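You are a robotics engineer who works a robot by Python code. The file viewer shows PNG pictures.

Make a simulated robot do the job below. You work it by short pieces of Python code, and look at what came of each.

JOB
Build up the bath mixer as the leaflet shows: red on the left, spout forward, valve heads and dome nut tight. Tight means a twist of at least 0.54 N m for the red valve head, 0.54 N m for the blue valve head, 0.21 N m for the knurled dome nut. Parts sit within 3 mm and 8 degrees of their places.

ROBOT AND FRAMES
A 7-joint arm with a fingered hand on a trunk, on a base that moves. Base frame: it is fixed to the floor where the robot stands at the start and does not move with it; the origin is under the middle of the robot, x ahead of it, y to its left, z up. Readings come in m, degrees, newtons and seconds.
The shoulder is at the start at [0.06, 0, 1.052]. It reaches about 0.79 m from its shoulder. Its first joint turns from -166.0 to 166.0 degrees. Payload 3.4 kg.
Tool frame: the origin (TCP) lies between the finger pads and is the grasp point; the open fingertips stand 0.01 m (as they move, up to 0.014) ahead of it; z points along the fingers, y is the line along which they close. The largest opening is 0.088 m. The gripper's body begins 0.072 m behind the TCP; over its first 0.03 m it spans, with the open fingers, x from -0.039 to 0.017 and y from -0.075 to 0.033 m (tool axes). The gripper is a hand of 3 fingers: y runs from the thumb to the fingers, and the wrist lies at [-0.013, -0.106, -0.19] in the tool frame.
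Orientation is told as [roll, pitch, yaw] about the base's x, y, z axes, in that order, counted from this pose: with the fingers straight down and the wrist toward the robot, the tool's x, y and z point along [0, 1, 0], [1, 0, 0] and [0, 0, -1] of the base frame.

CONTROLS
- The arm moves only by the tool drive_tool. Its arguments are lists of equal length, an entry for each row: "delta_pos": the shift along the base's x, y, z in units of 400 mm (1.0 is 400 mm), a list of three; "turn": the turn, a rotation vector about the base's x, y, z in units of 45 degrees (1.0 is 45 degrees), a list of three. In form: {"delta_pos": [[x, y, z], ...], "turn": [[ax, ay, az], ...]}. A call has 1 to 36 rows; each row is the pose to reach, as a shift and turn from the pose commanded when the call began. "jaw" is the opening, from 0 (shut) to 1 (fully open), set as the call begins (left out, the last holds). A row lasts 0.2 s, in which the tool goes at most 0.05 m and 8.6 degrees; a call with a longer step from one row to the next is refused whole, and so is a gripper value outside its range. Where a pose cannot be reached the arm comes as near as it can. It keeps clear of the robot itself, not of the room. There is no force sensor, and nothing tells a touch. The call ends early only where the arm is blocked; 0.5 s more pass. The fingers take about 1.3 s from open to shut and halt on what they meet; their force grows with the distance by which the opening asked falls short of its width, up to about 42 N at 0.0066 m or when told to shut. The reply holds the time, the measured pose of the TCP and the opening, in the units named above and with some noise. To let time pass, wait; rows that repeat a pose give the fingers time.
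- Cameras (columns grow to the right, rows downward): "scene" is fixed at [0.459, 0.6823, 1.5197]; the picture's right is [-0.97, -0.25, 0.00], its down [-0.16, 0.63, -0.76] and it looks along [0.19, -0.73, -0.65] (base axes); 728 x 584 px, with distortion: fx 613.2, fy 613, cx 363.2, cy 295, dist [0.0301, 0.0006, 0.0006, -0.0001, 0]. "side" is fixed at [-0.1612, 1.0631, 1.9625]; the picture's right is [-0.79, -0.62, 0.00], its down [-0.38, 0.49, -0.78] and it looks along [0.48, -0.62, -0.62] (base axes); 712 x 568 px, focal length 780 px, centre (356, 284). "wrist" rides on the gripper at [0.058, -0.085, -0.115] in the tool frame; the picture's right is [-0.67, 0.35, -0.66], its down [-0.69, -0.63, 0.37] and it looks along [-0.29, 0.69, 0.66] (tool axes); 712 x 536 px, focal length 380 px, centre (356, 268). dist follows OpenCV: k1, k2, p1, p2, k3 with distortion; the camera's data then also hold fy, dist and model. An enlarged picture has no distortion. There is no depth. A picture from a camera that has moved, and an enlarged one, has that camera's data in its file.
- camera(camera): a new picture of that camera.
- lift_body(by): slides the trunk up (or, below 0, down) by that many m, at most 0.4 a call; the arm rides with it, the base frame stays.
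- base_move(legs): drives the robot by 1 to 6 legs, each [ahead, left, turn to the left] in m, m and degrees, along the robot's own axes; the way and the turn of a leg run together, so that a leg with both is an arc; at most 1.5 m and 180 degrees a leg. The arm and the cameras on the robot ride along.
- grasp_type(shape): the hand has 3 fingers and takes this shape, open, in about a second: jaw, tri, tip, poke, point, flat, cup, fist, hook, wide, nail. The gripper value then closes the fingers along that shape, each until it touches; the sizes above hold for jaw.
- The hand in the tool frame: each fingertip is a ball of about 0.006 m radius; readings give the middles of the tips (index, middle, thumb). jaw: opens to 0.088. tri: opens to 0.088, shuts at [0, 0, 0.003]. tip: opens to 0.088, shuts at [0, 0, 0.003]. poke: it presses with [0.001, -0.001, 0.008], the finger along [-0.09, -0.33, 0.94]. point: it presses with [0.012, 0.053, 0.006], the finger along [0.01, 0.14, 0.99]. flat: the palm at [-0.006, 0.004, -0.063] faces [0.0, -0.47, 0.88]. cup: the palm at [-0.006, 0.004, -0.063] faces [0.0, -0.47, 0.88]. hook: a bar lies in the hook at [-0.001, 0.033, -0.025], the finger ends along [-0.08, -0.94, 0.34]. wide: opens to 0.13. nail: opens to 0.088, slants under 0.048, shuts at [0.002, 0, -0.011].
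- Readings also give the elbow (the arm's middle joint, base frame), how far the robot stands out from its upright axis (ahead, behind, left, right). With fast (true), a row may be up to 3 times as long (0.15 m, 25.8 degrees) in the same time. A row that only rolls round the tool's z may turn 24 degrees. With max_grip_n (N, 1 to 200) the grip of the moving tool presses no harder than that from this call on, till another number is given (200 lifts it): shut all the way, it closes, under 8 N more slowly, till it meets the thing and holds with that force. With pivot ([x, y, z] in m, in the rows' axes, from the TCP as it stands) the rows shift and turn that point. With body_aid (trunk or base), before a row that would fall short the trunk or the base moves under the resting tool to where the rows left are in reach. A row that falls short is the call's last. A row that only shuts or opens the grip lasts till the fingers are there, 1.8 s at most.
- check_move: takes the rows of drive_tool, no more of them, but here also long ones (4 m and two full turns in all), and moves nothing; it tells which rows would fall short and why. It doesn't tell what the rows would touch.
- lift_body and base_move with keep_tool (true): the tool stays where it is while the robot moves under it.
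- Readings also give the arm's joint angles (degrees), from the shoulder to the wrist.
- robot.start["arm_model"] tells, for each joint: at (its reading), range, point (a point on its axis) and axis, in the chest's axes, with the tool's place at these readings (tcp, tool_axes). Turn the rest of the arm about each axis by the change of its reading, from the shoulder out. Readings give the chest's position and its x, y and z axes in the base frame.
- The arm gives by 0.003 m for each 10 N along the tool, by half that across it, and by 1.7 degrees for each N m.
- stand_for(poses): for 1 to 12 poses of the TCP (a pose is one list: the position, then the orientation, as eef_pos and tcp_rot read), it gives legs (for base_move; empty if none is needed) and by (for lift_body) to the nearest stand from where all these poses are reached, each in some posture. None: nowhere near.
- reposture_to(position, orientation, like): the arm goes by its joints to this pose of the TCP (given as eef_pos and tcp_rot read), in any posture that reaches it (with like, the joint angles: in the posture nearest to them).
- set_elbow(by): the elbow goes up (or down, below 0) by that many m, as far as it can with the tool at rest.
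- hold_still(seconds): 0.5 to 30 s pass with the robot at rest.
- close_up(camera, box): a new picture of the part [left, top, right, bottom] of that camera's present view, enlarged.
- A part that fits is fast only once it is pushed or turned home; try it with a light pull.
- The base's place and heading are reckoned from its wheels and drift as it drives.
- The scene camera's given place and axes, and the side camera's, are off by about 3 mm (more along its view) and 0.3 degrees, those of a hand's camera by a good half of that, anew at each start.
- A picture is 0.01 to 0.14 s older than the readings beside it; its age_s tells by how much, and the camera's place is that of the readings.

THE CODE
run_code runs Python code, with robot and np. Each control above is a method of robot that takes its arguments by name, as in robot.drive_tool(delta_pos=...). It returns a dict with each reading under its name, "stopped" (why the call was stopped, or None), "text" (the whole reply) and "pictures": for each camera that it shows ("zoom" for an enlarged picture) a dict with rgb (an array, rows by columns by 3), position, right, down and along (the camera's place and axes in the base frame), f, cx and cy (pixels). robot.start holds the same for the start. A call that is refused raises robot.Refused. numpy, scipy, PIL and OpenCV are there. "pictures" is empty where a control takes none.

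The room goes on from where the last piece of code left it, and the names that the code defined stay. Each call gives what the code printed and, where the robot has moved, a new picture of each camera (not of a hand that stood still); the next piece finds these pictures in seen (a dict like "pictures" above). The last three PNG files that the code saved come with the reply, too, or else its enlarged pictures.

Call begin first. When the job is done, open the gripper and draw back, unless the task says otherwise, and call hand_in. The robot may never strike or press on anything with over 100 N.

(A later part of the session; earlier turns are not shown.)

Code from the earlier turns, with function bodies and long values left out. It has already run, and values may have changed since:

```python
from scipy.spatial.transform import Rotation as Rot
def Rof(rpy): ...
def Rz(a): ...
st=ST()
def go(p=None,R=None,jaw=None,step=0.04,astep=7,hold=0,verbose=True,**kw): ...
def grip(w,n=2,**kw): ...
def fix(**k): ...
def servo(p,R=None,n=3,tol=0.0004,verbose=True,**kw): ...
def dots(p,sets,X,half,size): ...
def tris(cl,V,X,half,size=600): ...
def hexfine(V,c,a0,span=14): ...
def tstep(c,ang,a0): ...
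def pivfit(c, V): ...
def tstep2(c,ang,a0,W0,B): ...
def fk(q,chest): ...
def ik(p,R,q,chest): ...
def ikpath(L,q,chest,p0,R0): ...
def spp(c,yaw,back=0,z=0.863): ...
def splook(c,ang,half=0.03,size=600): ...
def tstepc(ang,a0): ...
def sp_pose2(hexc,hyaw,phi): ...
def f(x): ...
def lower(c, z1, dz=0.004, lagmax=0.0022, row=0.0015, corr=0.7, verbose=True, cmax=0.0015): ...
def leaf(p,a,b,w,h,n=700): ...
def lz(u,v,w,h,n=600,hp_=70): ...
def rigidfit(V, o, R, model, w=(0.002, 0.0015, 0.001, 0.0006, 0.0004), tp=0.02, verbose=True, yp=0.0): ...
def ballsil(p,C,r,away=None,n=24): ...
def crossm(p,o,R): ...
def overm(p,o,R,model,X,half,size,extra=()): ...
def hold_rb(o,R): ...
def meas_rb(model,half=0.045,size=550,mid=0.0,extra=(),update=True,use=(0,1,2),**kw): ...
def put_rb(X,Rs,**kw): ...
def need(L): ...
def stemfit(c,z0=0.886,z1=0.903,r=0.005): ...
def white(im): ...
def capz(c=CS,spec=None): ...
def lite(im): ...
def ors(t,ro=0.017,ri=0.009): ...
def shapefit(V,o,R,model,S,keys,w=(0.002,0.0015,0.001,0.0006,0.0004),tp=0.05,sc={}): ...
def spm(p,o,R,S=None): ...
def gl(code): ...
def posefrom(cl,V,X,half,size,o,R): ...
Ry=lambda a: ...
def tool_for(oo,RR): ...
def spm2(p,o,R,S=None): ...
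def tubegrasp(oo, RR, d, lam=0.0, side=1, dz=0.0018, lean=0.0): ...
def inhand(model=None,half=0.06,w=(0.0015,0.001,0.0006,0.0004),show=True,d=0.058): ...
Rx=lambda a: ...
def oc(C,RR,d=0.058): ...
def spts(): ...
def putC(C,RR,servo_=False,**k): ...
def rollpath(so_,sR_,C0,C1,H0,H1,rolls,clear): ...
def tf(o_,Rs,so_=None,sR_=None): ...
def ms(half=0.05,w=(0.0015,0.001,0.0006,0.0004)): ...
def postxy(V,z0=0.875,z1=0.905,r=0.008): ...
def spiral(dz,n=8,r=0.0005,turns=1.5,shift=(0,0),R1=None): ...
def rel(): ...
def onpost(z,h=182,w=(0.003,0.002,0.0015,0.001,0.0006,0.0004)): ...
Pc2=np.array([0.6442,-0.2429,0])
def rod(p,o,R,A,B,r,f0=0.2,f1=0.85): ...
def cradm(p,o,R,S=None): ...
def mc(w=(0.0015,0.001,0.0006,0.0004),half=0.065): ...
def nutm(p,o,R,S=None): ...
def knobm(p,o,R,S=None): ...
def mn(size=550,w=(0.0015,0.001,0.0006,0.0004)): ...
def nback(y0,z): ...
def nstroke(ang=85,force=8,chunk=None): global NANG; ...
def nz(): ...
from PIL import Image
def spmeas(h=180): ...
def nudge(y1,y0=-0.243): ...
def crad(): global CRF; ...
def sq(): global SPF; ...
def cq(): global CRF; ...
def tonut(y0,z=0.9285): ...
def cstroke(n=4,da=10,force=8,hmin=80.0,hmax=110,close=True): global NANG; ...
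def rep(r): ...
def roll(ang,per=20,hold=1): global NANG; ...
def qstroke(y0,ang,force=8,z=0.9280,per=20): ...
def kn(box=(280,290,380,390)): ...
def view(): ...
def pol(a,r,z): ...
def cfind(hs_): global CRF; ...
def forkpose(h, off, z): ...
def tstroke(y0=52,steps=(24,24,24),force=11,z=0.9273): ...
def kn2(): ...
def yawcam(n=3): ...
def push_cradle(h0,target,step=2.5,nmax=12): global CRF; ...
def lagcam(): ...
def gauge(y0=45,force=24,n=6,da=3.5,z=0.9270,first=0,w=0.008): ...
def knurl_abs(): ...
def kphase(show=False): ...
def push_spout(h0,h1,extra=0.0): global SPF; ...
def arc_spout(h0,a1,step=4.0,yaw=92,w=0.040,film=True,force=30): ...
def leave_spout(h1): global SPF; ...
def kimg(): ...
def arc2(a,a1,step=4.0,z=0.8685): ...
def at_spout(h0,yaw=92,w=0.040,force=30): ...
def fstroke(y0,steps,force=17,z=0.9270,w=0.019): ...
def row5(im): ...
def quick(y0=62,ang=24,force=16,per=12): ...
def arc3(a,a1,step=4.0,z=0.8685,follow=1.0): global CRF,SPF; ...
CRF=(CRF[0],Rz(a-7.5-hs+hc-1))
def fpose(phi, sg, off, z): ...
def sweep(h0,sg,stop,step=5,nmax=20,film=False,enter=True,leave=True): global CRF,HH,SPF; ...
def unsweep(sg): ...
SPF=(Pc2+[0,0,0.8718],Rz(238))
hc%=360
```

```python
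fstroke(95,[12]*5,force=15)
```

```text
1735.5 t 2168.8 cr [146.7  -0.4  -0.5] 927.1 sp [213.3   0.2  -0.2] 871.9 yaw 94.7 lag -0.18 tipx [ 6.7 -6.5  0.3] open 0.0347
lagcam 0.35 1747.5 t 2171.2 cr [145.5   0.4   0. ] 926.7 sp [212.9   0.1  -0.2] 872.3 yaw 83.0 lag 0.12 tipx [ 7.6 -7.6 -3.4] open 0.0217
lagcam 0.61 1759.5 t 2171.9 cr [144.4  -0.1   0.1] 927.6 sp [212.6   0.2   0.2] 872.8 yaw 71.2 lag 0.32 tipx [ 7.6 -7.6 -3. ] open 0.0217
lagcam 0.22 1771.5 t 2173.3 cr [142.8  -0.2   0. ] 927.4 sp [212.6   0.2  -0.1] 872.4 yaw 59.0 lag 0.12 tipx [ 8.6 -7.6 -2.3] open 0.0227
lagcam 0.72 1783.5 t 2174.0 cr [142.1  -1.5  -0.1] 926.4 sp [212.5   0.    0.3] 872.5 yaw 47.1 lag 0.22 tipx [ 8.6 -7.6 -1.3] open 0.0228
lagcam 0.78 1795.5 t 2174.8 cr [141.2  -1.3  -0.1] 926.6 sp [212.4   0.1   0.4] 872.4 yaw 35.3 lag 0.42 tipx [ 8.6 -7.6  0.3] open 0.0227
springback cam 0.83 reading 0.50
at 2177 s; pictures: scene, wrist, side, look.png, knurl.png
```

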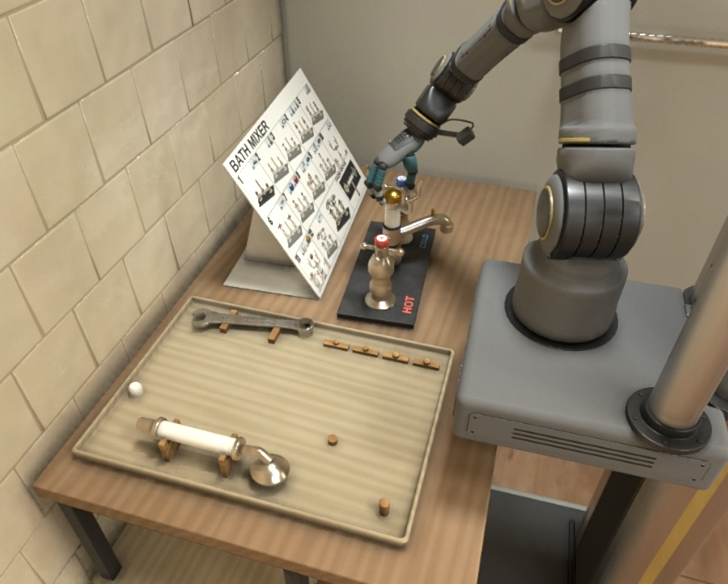

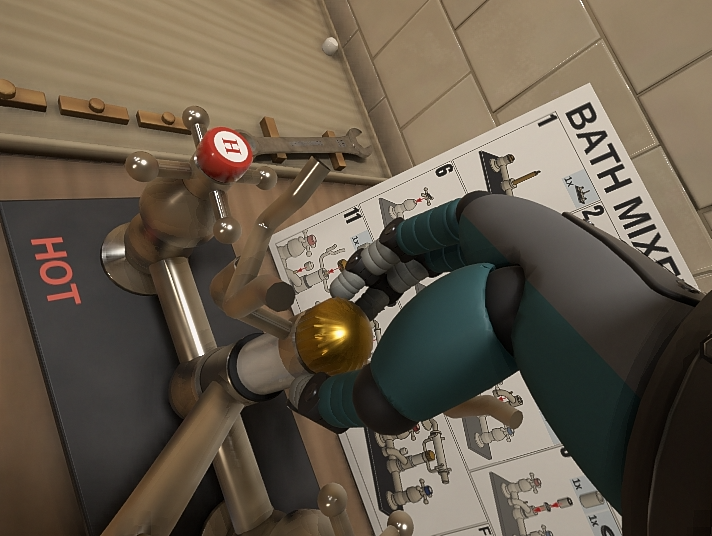

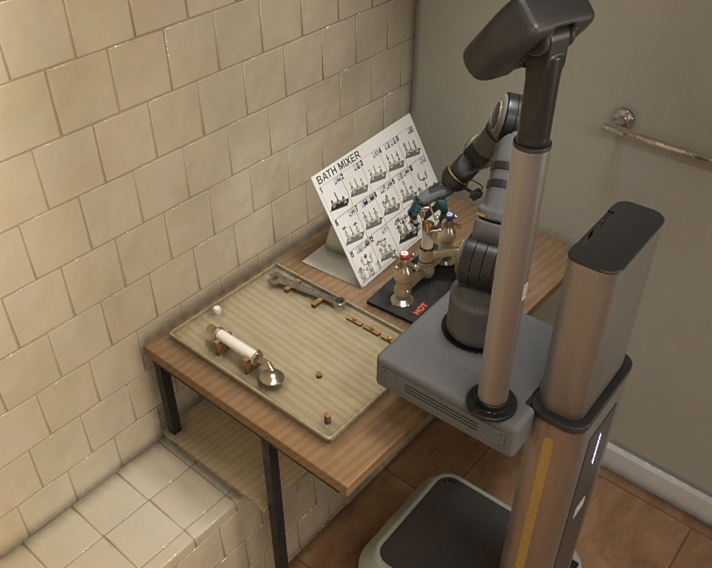

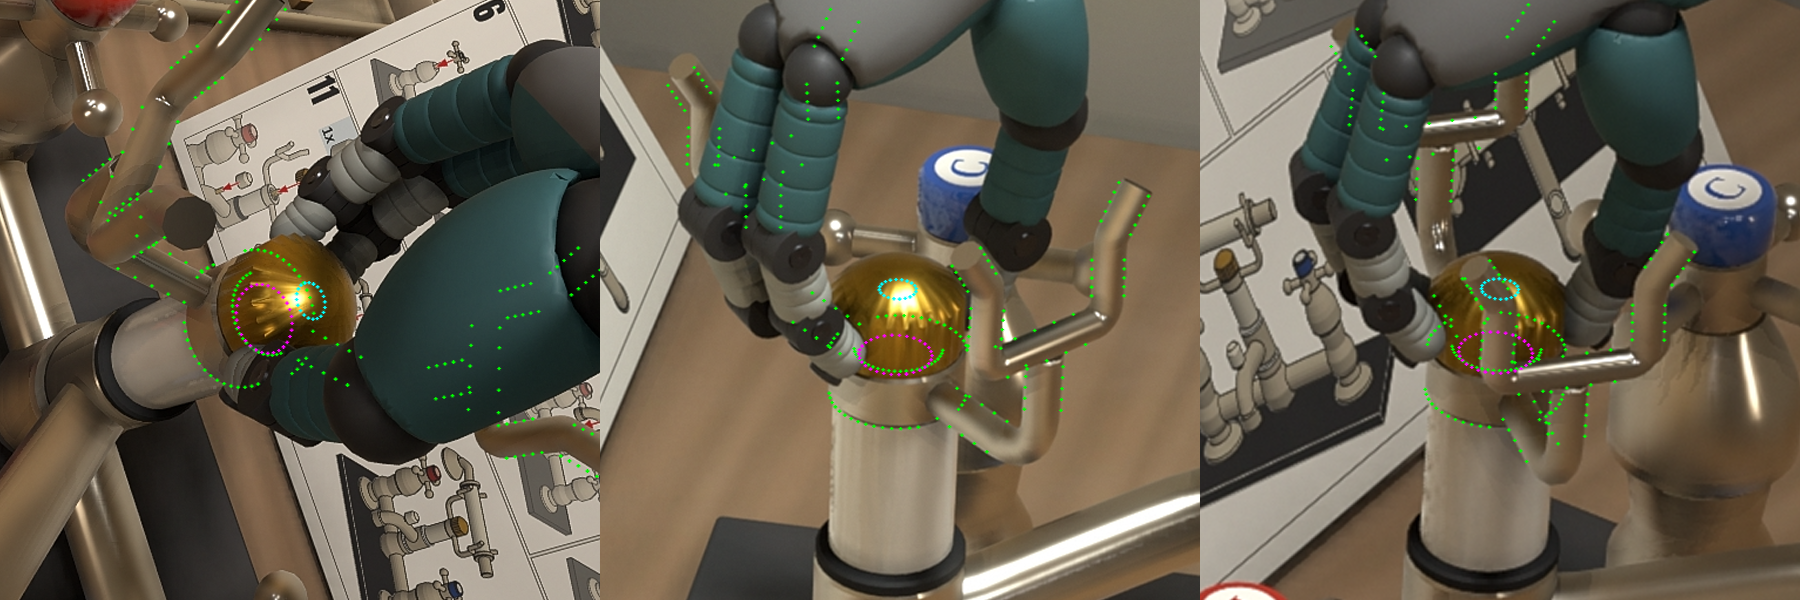

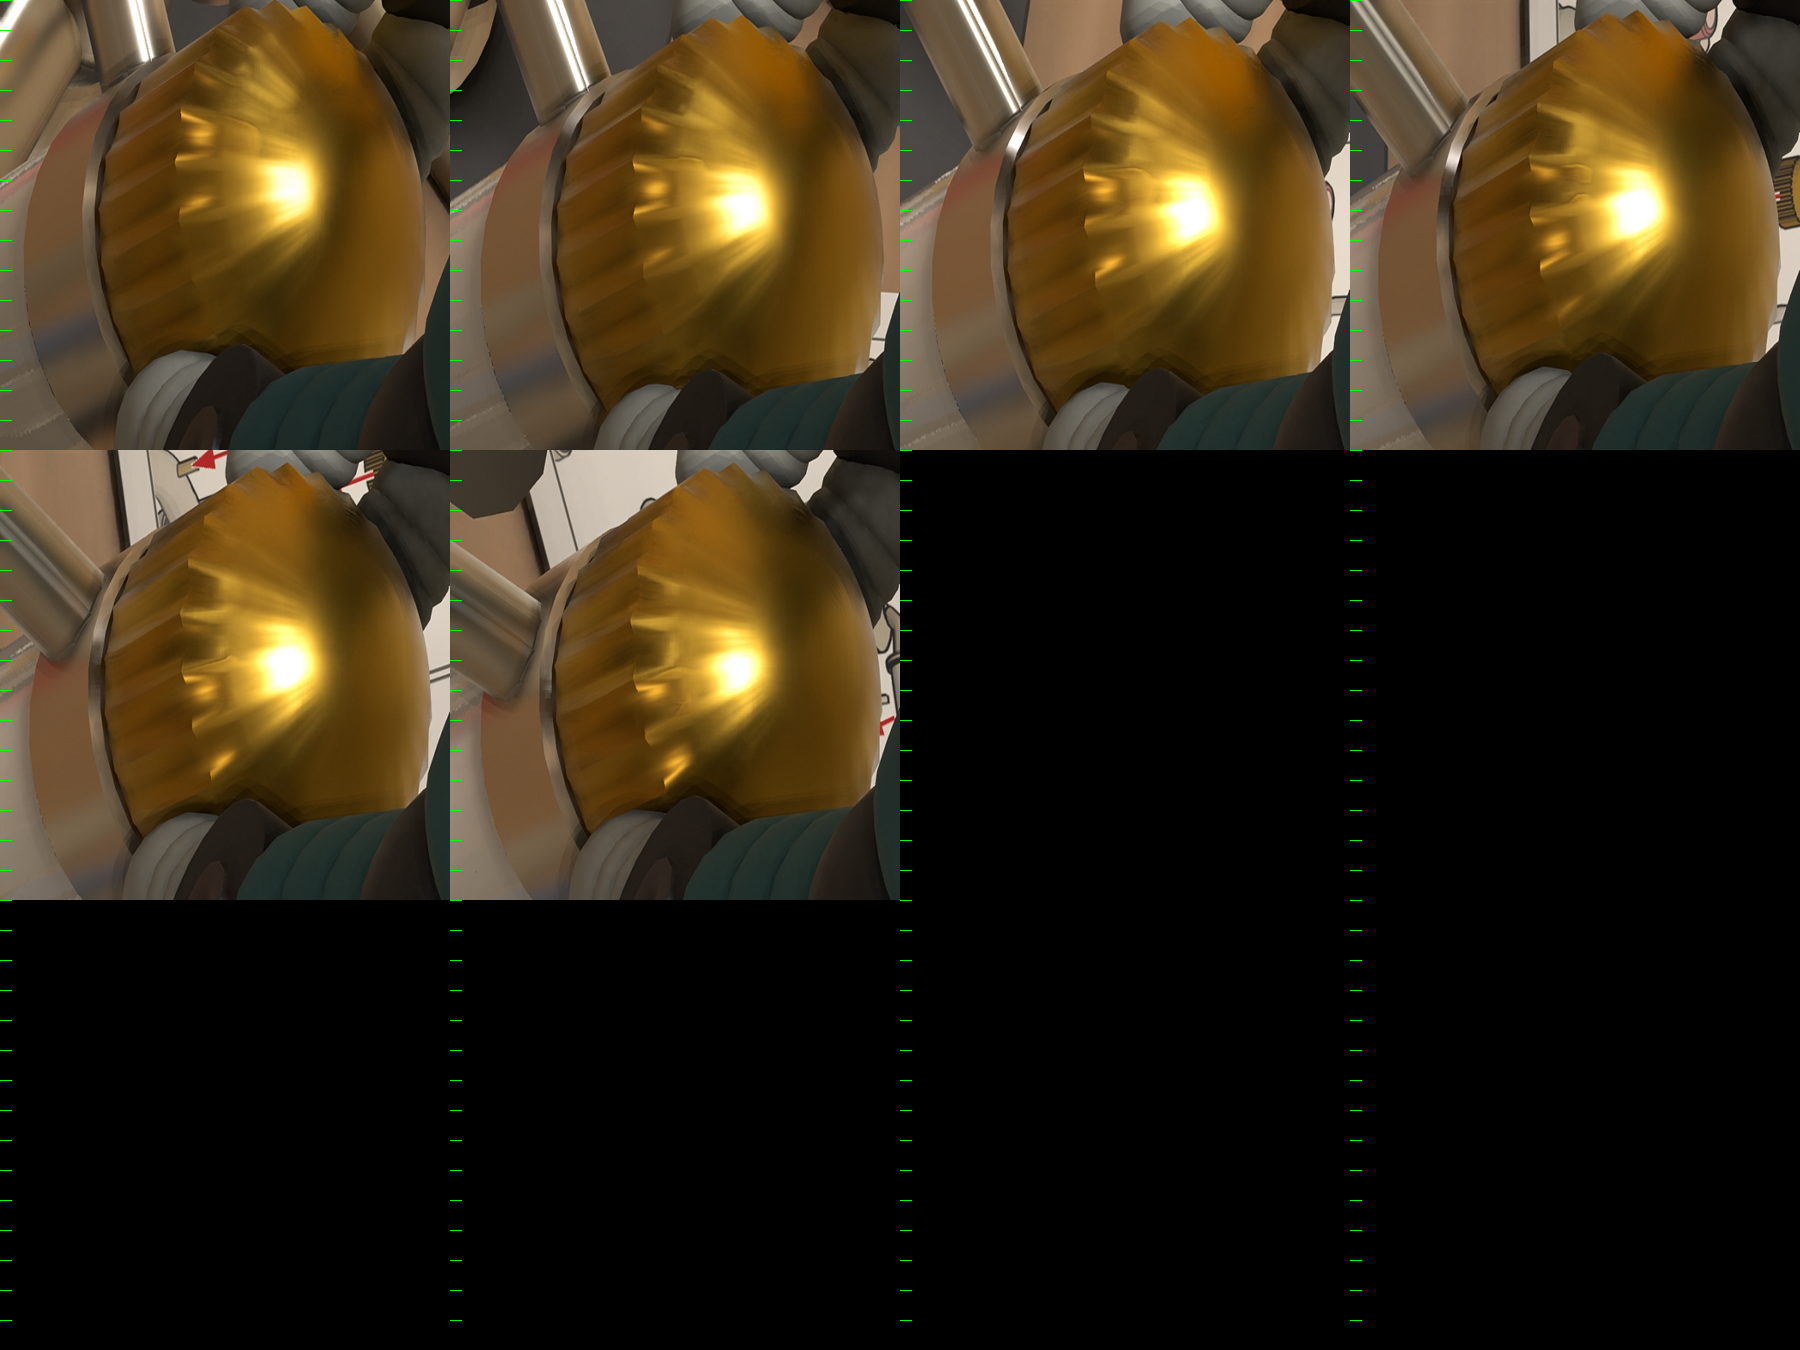

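```python
fstroke(92,[12]*5,force=15);Image.open('knurl.png').crop((0,0,1800,900)).save('knurl.png')
```

```text
1795.5 t 2180.3 cr [141.5  -0.3  -0.3] 927.2 sp [212.9   0.2   0.3] 872.1 yaw 92.1 lag -0.04 tipx [ 8.1 -7.1 -0.4] open 0.0348
lagcam 0.48 1807.5 t 2182.3 cr [140.9  -1.2  -0.8] 926.8 sp [212.9   0.4   0.3] 872.8 yaw 80.4 lag 0.26 tipx [ 8.5 -6.8 -3.2] open 0.0223
lagcam 0.52 1819.5 t 2183.4 cr [139.5  -1.2  -0.6] 926.4 sp [212.3   0.    0. ] 872.0 yaw 68.5 lag 0.36 tipx [ 7.6 -7.8 -3.4] open 0.0216
lagcam 1.08 1831.5 t 2184.2 cr [138.7  -1.1  -0.4] 926.7 sp [212.1   0.2   0.1] 872.6 yaw 56.8 lag 0.66 tipx [ 6.9 -7.3 -1.9] open 0.0224
lagcam 0.19 1843.5 t 2185.4 cr [138.4  -0.6  -0.3] 926.9 sp [212.6   0.1   0.3] 872.1 yaw 44.4 lag 0.26 tipx [ 7.1 -7.3  9. ] open 0.0219
thumb rolls
springback cam 0.28 reading 0.40
at 2187 s; pictures: scene, wrist, side, look.png, knurl.png
```

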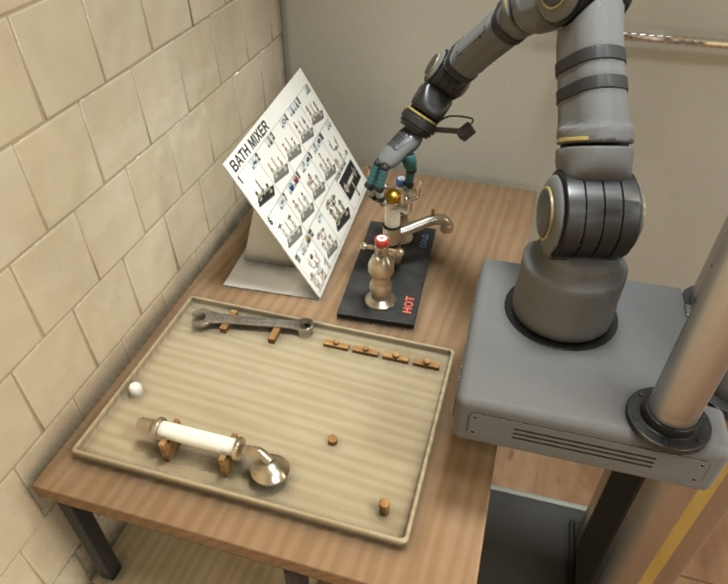

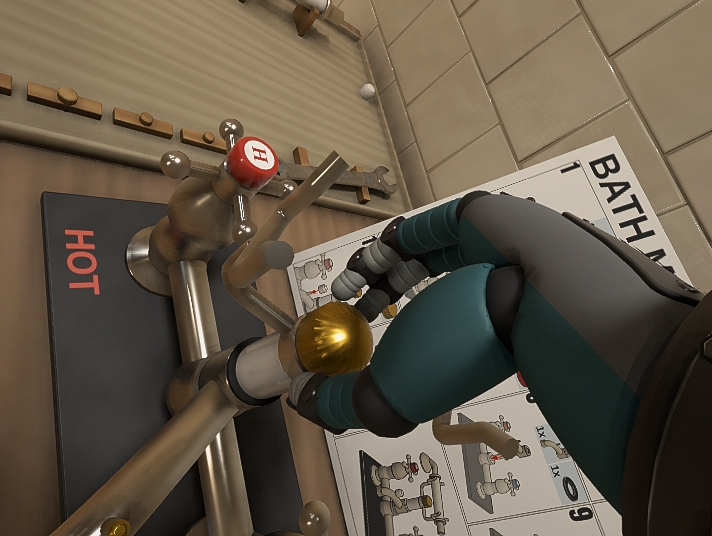

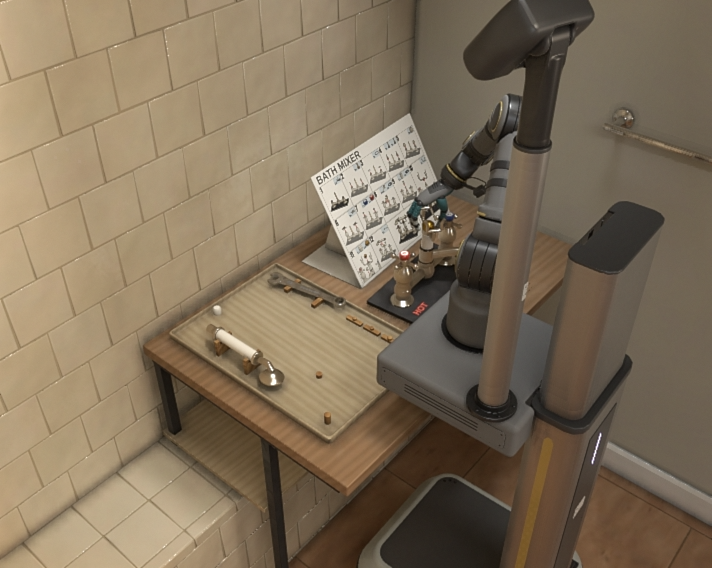

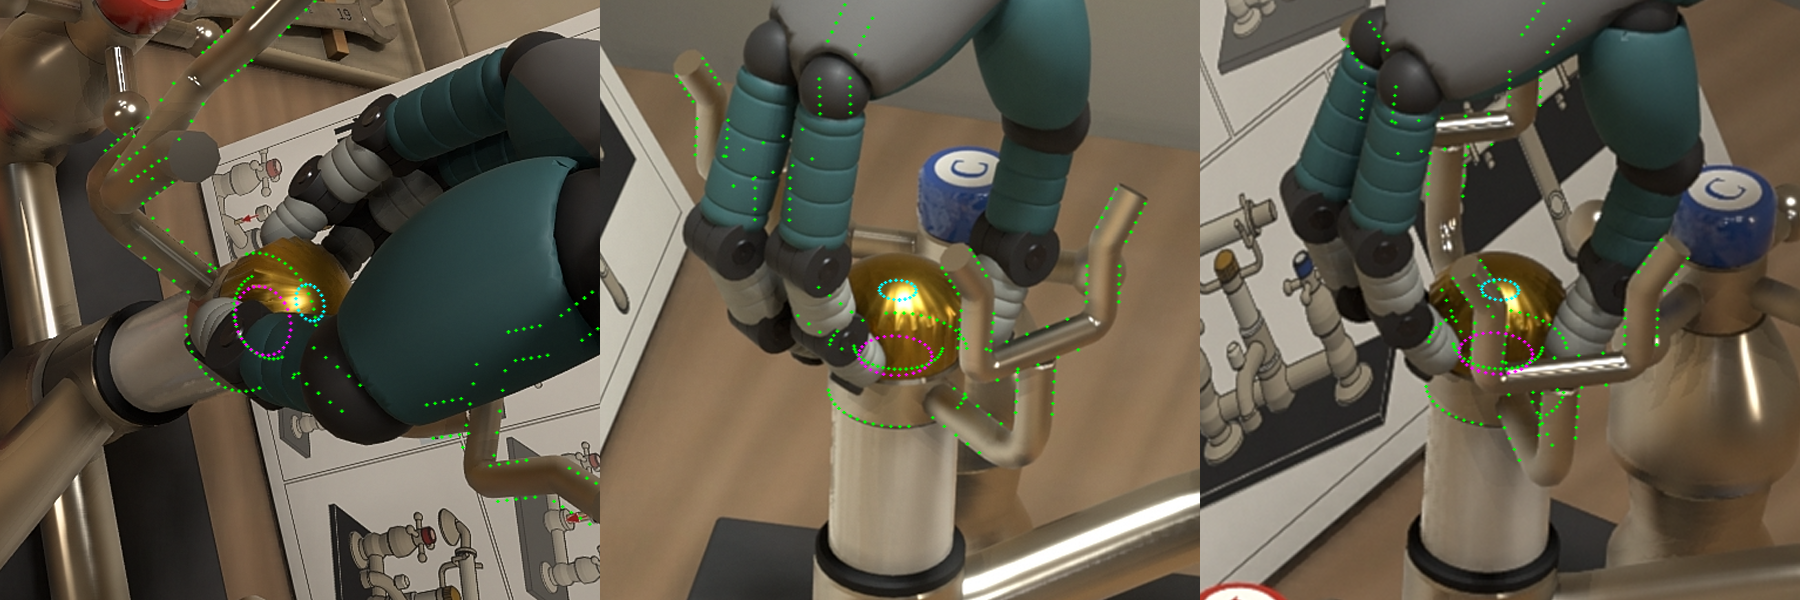

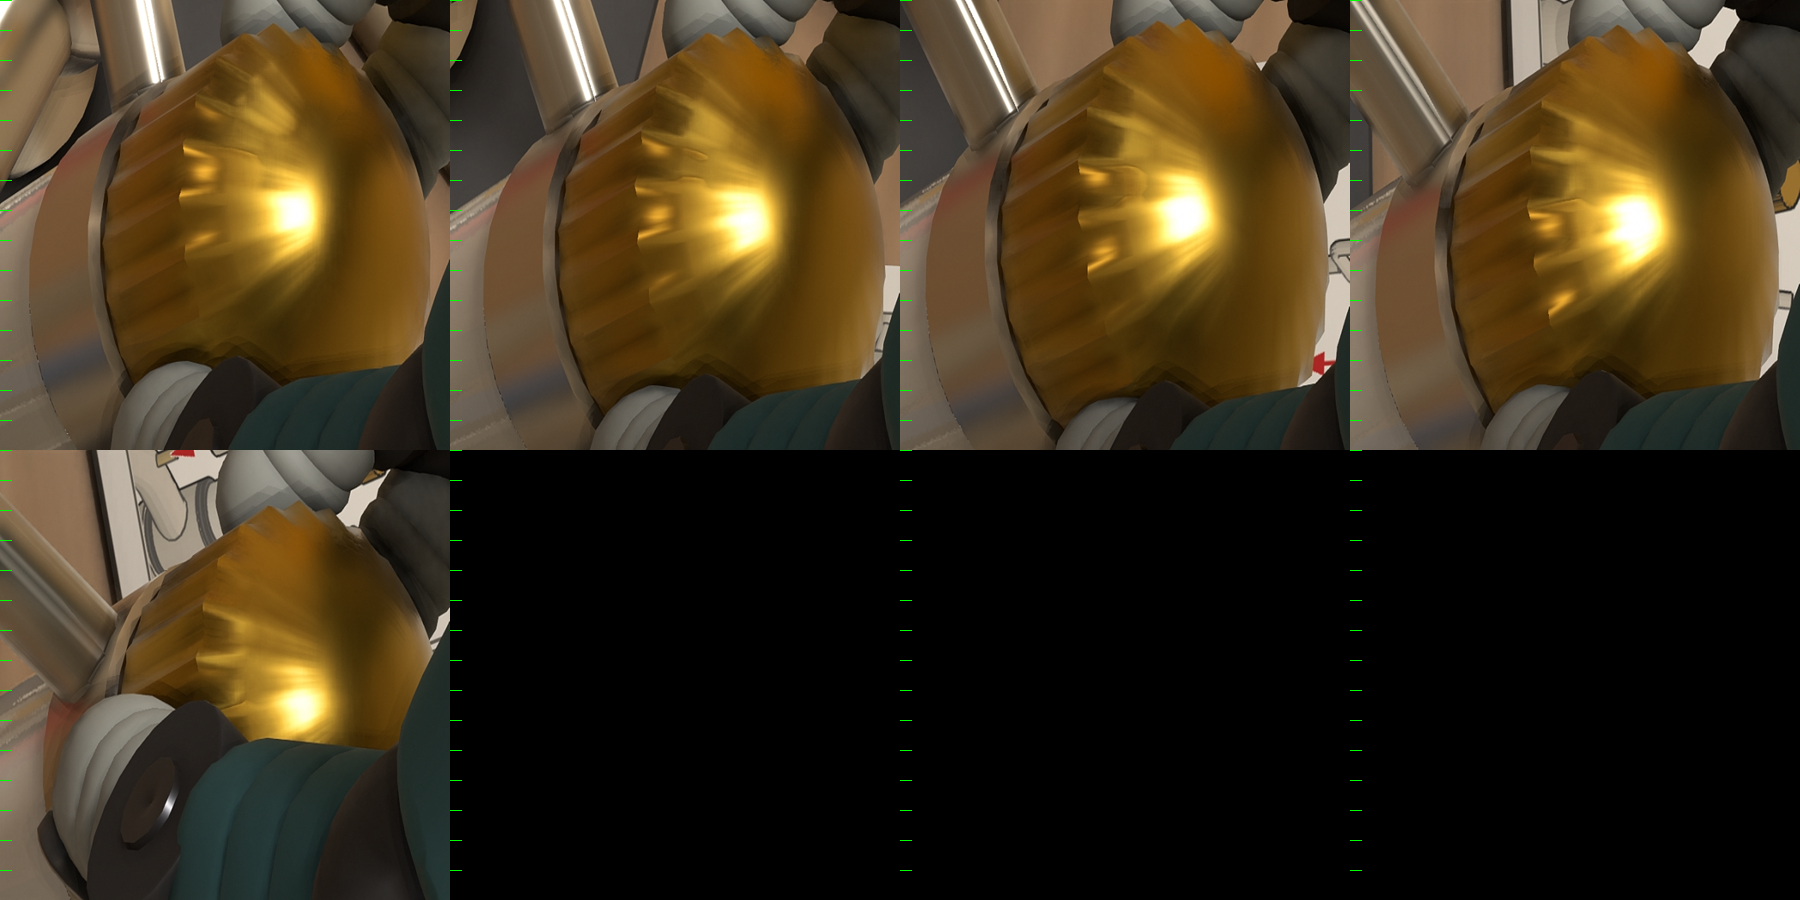

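```python
fix(verbose=False);go(st.p+[0,0,0.085],step=0.02,verbose=False)
hc,hs=view();hc%=360
sweep(hc,1,lambda c_,s_:min(172-c_,(223-s_)*3))
hc,hs=view();hc%=360
fstroke(min(112,hc-48),[12]*5,force=15);Image.open('knurl.png').crop((0,0,1800,900)).save('knurl.png')
```

```text
VIEW cradle [138.75  -0.67  -0.06] 926.5 spout [212.69   0.08   0.03] 871.8
152.8 cr [139.5  -0.2  -0.1] sp [212.8   0.1   0.6] [ 0.1  0.8 -0.7] [ 8.2 42.3 -6.8 41.9] [-0.2, -0.4, 62.4]
157.8 cr [143.1  -0.1  -0.2] sp [213.6   0.3   0.2] [ 0.2  0.5 -0.5] [ 8.2 42.3 -7.4 42.7] [-0.1, -0.4, 67.6]
162.8 cr [149.   -0.3  -0.2] sp [215.4   0.5   0.1] [-0.5  1.1  0.3] [ 8.2 42.3 -7.4 42.7] [-0.1, 0.2, 72.7]
167.8 cr [152.9  -0.1  -0.2] sp [217.    0.4   0. ] [0.8 1.  0.9] [ 8.2 42.3 -7.4 42.7] [-0.3, 0.2, 77.6]
172.8 cr [158.1  -0.4  -0.3] sp [221.8   0.4  -0. ] [0.1 0.4 1.1] [ 8.2 42.3 -7.4 42.7] [-0.3, 0.0, 82.6]
176.4 cr [161.9  -0.3  -0.3] sp [225.4   0.4  -0.2] [0.3 0.9 0.9] [ 8.2 42.3 -7.4 42.7] [-0.4, 0.1, 86.0]
VIEW cradle [162.77  -0.32  -0.36] 926.7 spout [226.41   0.29  -0.09] 872.0
1843.5 t 2218.1 cr [162.5  -0.4  -0.3] 927.2 sp [226.    0.1  -0.2] 871.9 yaw 112.0 lag -0.06 tipx [ 7.4 -7.2 -0.4] open 0.036
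lagcam 0.04 1855.5 t 2220.5 cr [161.7   0.3   0.2] 926.7 sp [225.9   0.2   0.1] 872.1 yaw 100.0 lag -0.06 tipx [ 7.9 -7.3 -2.6] open 0.0225
lagcam 0.37 1867.5 t 2221.4 cr [160.1  -0.3  -0.2] 927.0 sp [225.5   0.1   0. ] 872.1 yaw 88.3 lag 0.24 tipx [ 8.3 -7.3 -3.7] open 0.0218
lagcam 0.69 1879.5 t 2222.3 cr [158.9  -0.4  -0.4] 927.1 sp [225.2   0.1   0. ] 872.4 yaw 76.4 lag 0.34 tipx [ 8.3 -7.3 -1.8] open 0.0212
lagcam 0.11 1891.5 t 2223.4 cr [158.7  -0.7   0.1] 926.3 sp [225.3   0.1  -0.2] 872.2 yaw 64.0 lag -0.06 tipx [ 7.4 -8.  10.9] open 0.0213
thumb rolls
springback cam 0.28 reading 0.20
at 2225 s; pictures: scene, wrist, side, look.png, knurl.png
```

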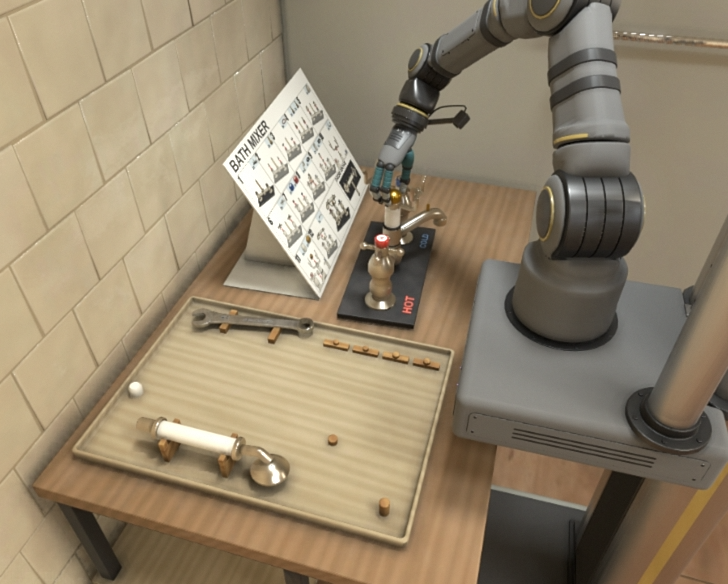

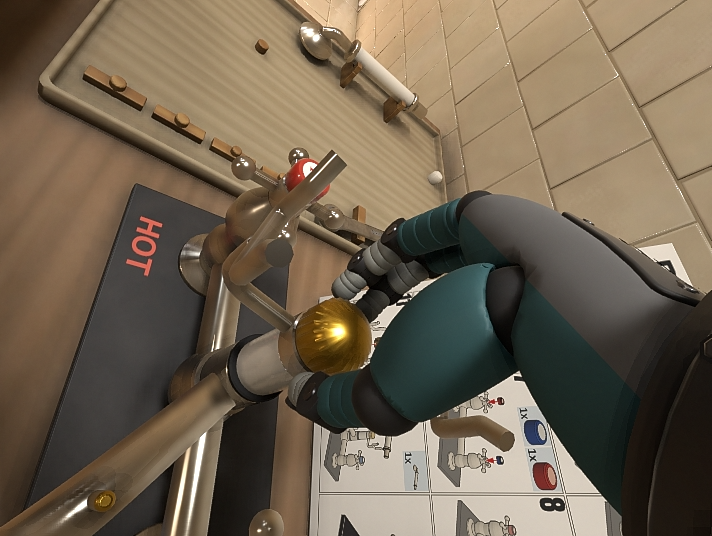

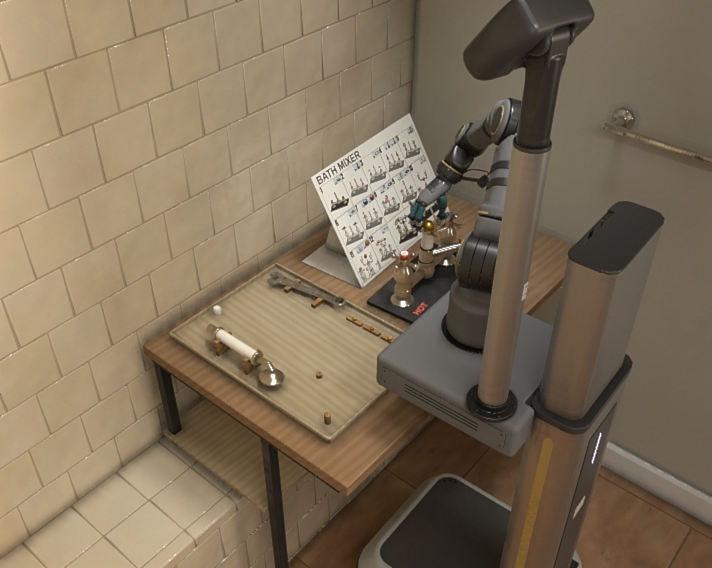

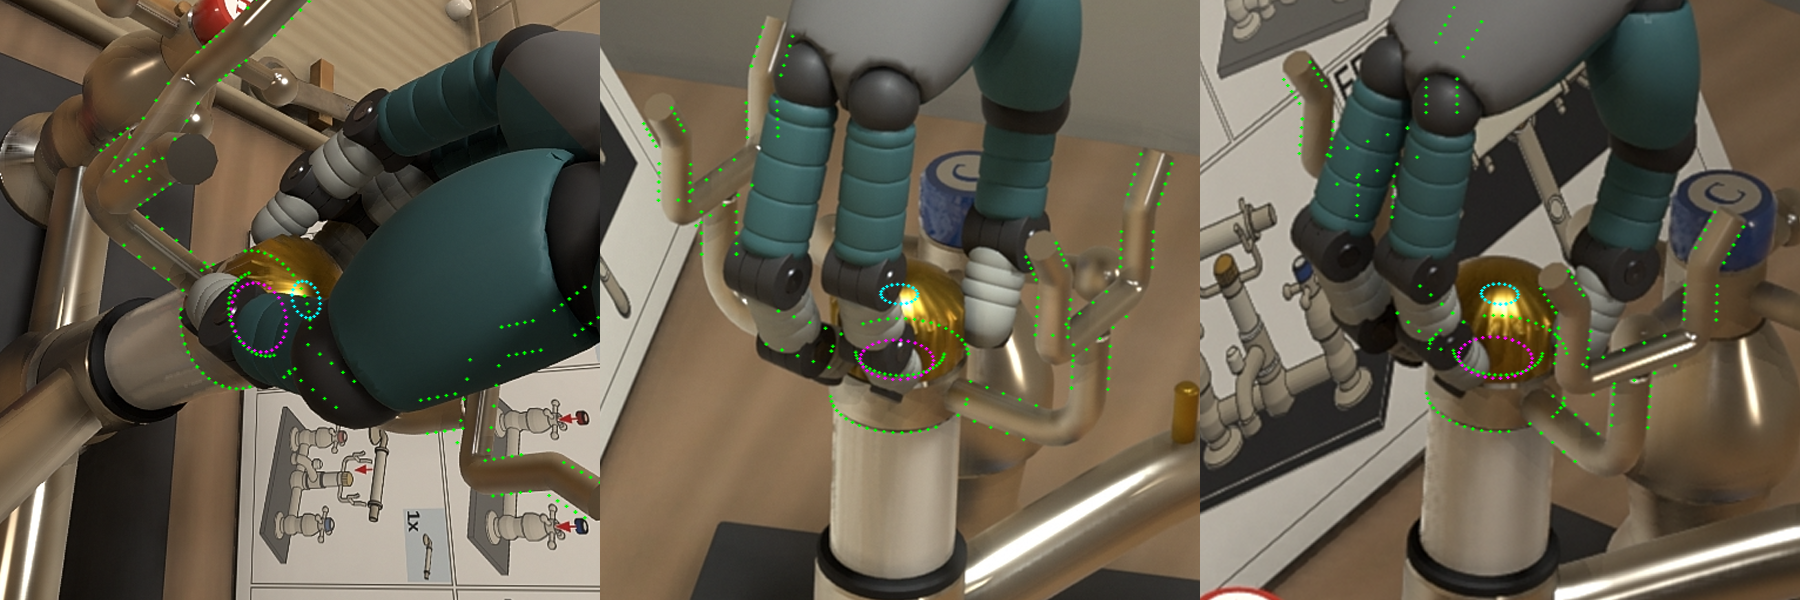

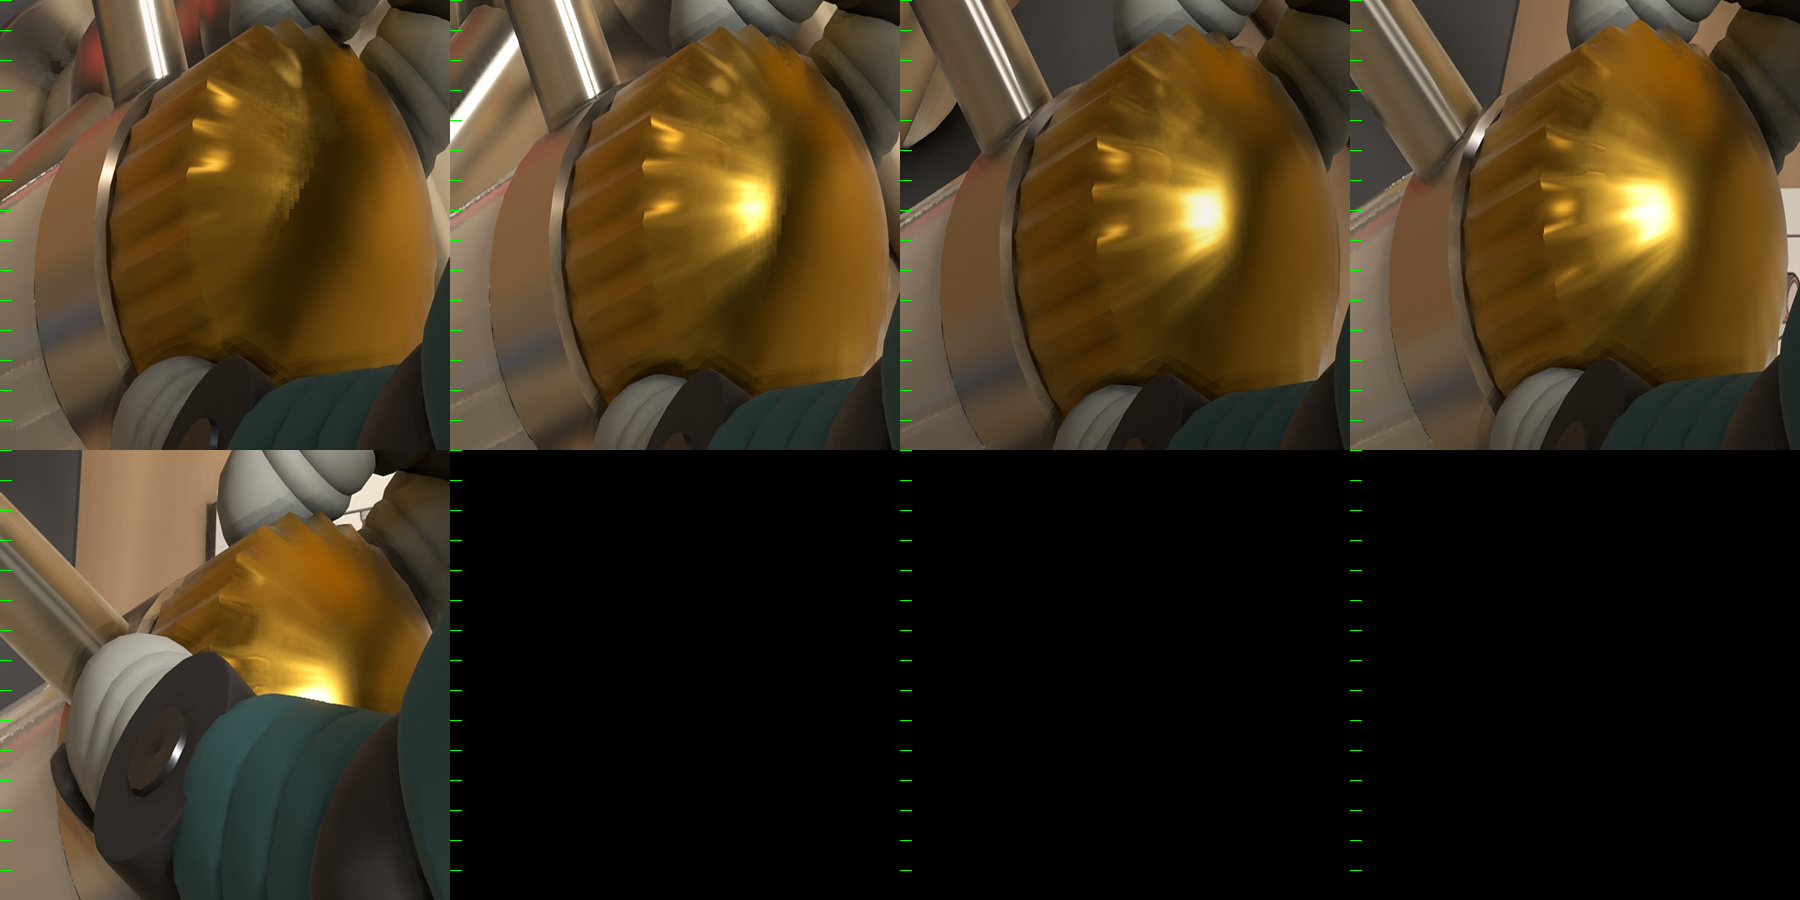

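```python
NOFF=[0.0010,0.0005,0]
def tonut(y0,z=0.9285):
    R_=Rof([0,0,y0]);P_=np.r_[Pc2[:2],z+0.0100]-R_@NOFF
    if st.p[2]>0.99:
        go(P_+[0,0,0.085],R_,verbose=False);servo(P_+[0,0,0.07],R_,n=2,verbose=False)
        go(P_+[0,0,0.02],R_,step=0.015,verbose=False)
    servo(P_,R_,n=2,step=0.01,verbose=False)
fstroke(105,[12]*5,force=15,z=0.9266);Image.open('knurl.png').crop((0,0,1800,900)).save('knurl.png')
```

```text
1891.5 t 2227.6 cr [158.8  -0.2  -0. ] 927.0 sp [225.6   0.1  -0.2] 871.6 yaw 105.4 lag 0.07 tipx [ 6.9 -6.9  0.1] open 0.0356
lagcam -0.14 1903.5 t 2230.7 cr [160.4  -0.3  -0.4] 927.4 sp [224.6  -0.    0.3] 871.9 yaw 93.1 lag -0.23 tipx [ 8.  -8.3 -1.8] open 0.0186
lagcam 0.30 1915.5 t 2232.4 cr [158.   -0.4  -0.2] 926.7 sp [222.3   0.1   0.1] 871.9 yaw 81.7 lag 0.37 tipx [ 8.  -8.1 -2.4] open 0.0189
lagcam 0.09 1927.5 t 2234.4 cr [155.3  -0.3   0.1] 926.6 sp [219.2   0.1   0. ] 871.9 yaw 69.3 lag -0.03 tipx [ 8.  -8.  -3.2] open 0.0203
lagcam 0.32 1939.5 t 2236.6 cr [151.5  -0.5  -0.1] 926.3 sp [216.6   0.1  -0. ] 871.9 yaw 57.5 lag 0.17 tipx [ 7.2 -6.8 -4. ] open 0.0189
lagcam 0.08 1951.5 t 2238.1 cr [150.4  -0.5  -0.4] 926.6 sp [215.4   0.1   0. ] 871.8 yaw 45.3 lag -0.03 tipx [ 7.5 -8.2  0.1] open 0.02
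springback cam -0.02 reading -0.10
at 2239 s; pictures: scene, wrist, side, look.png, knurl.png
```

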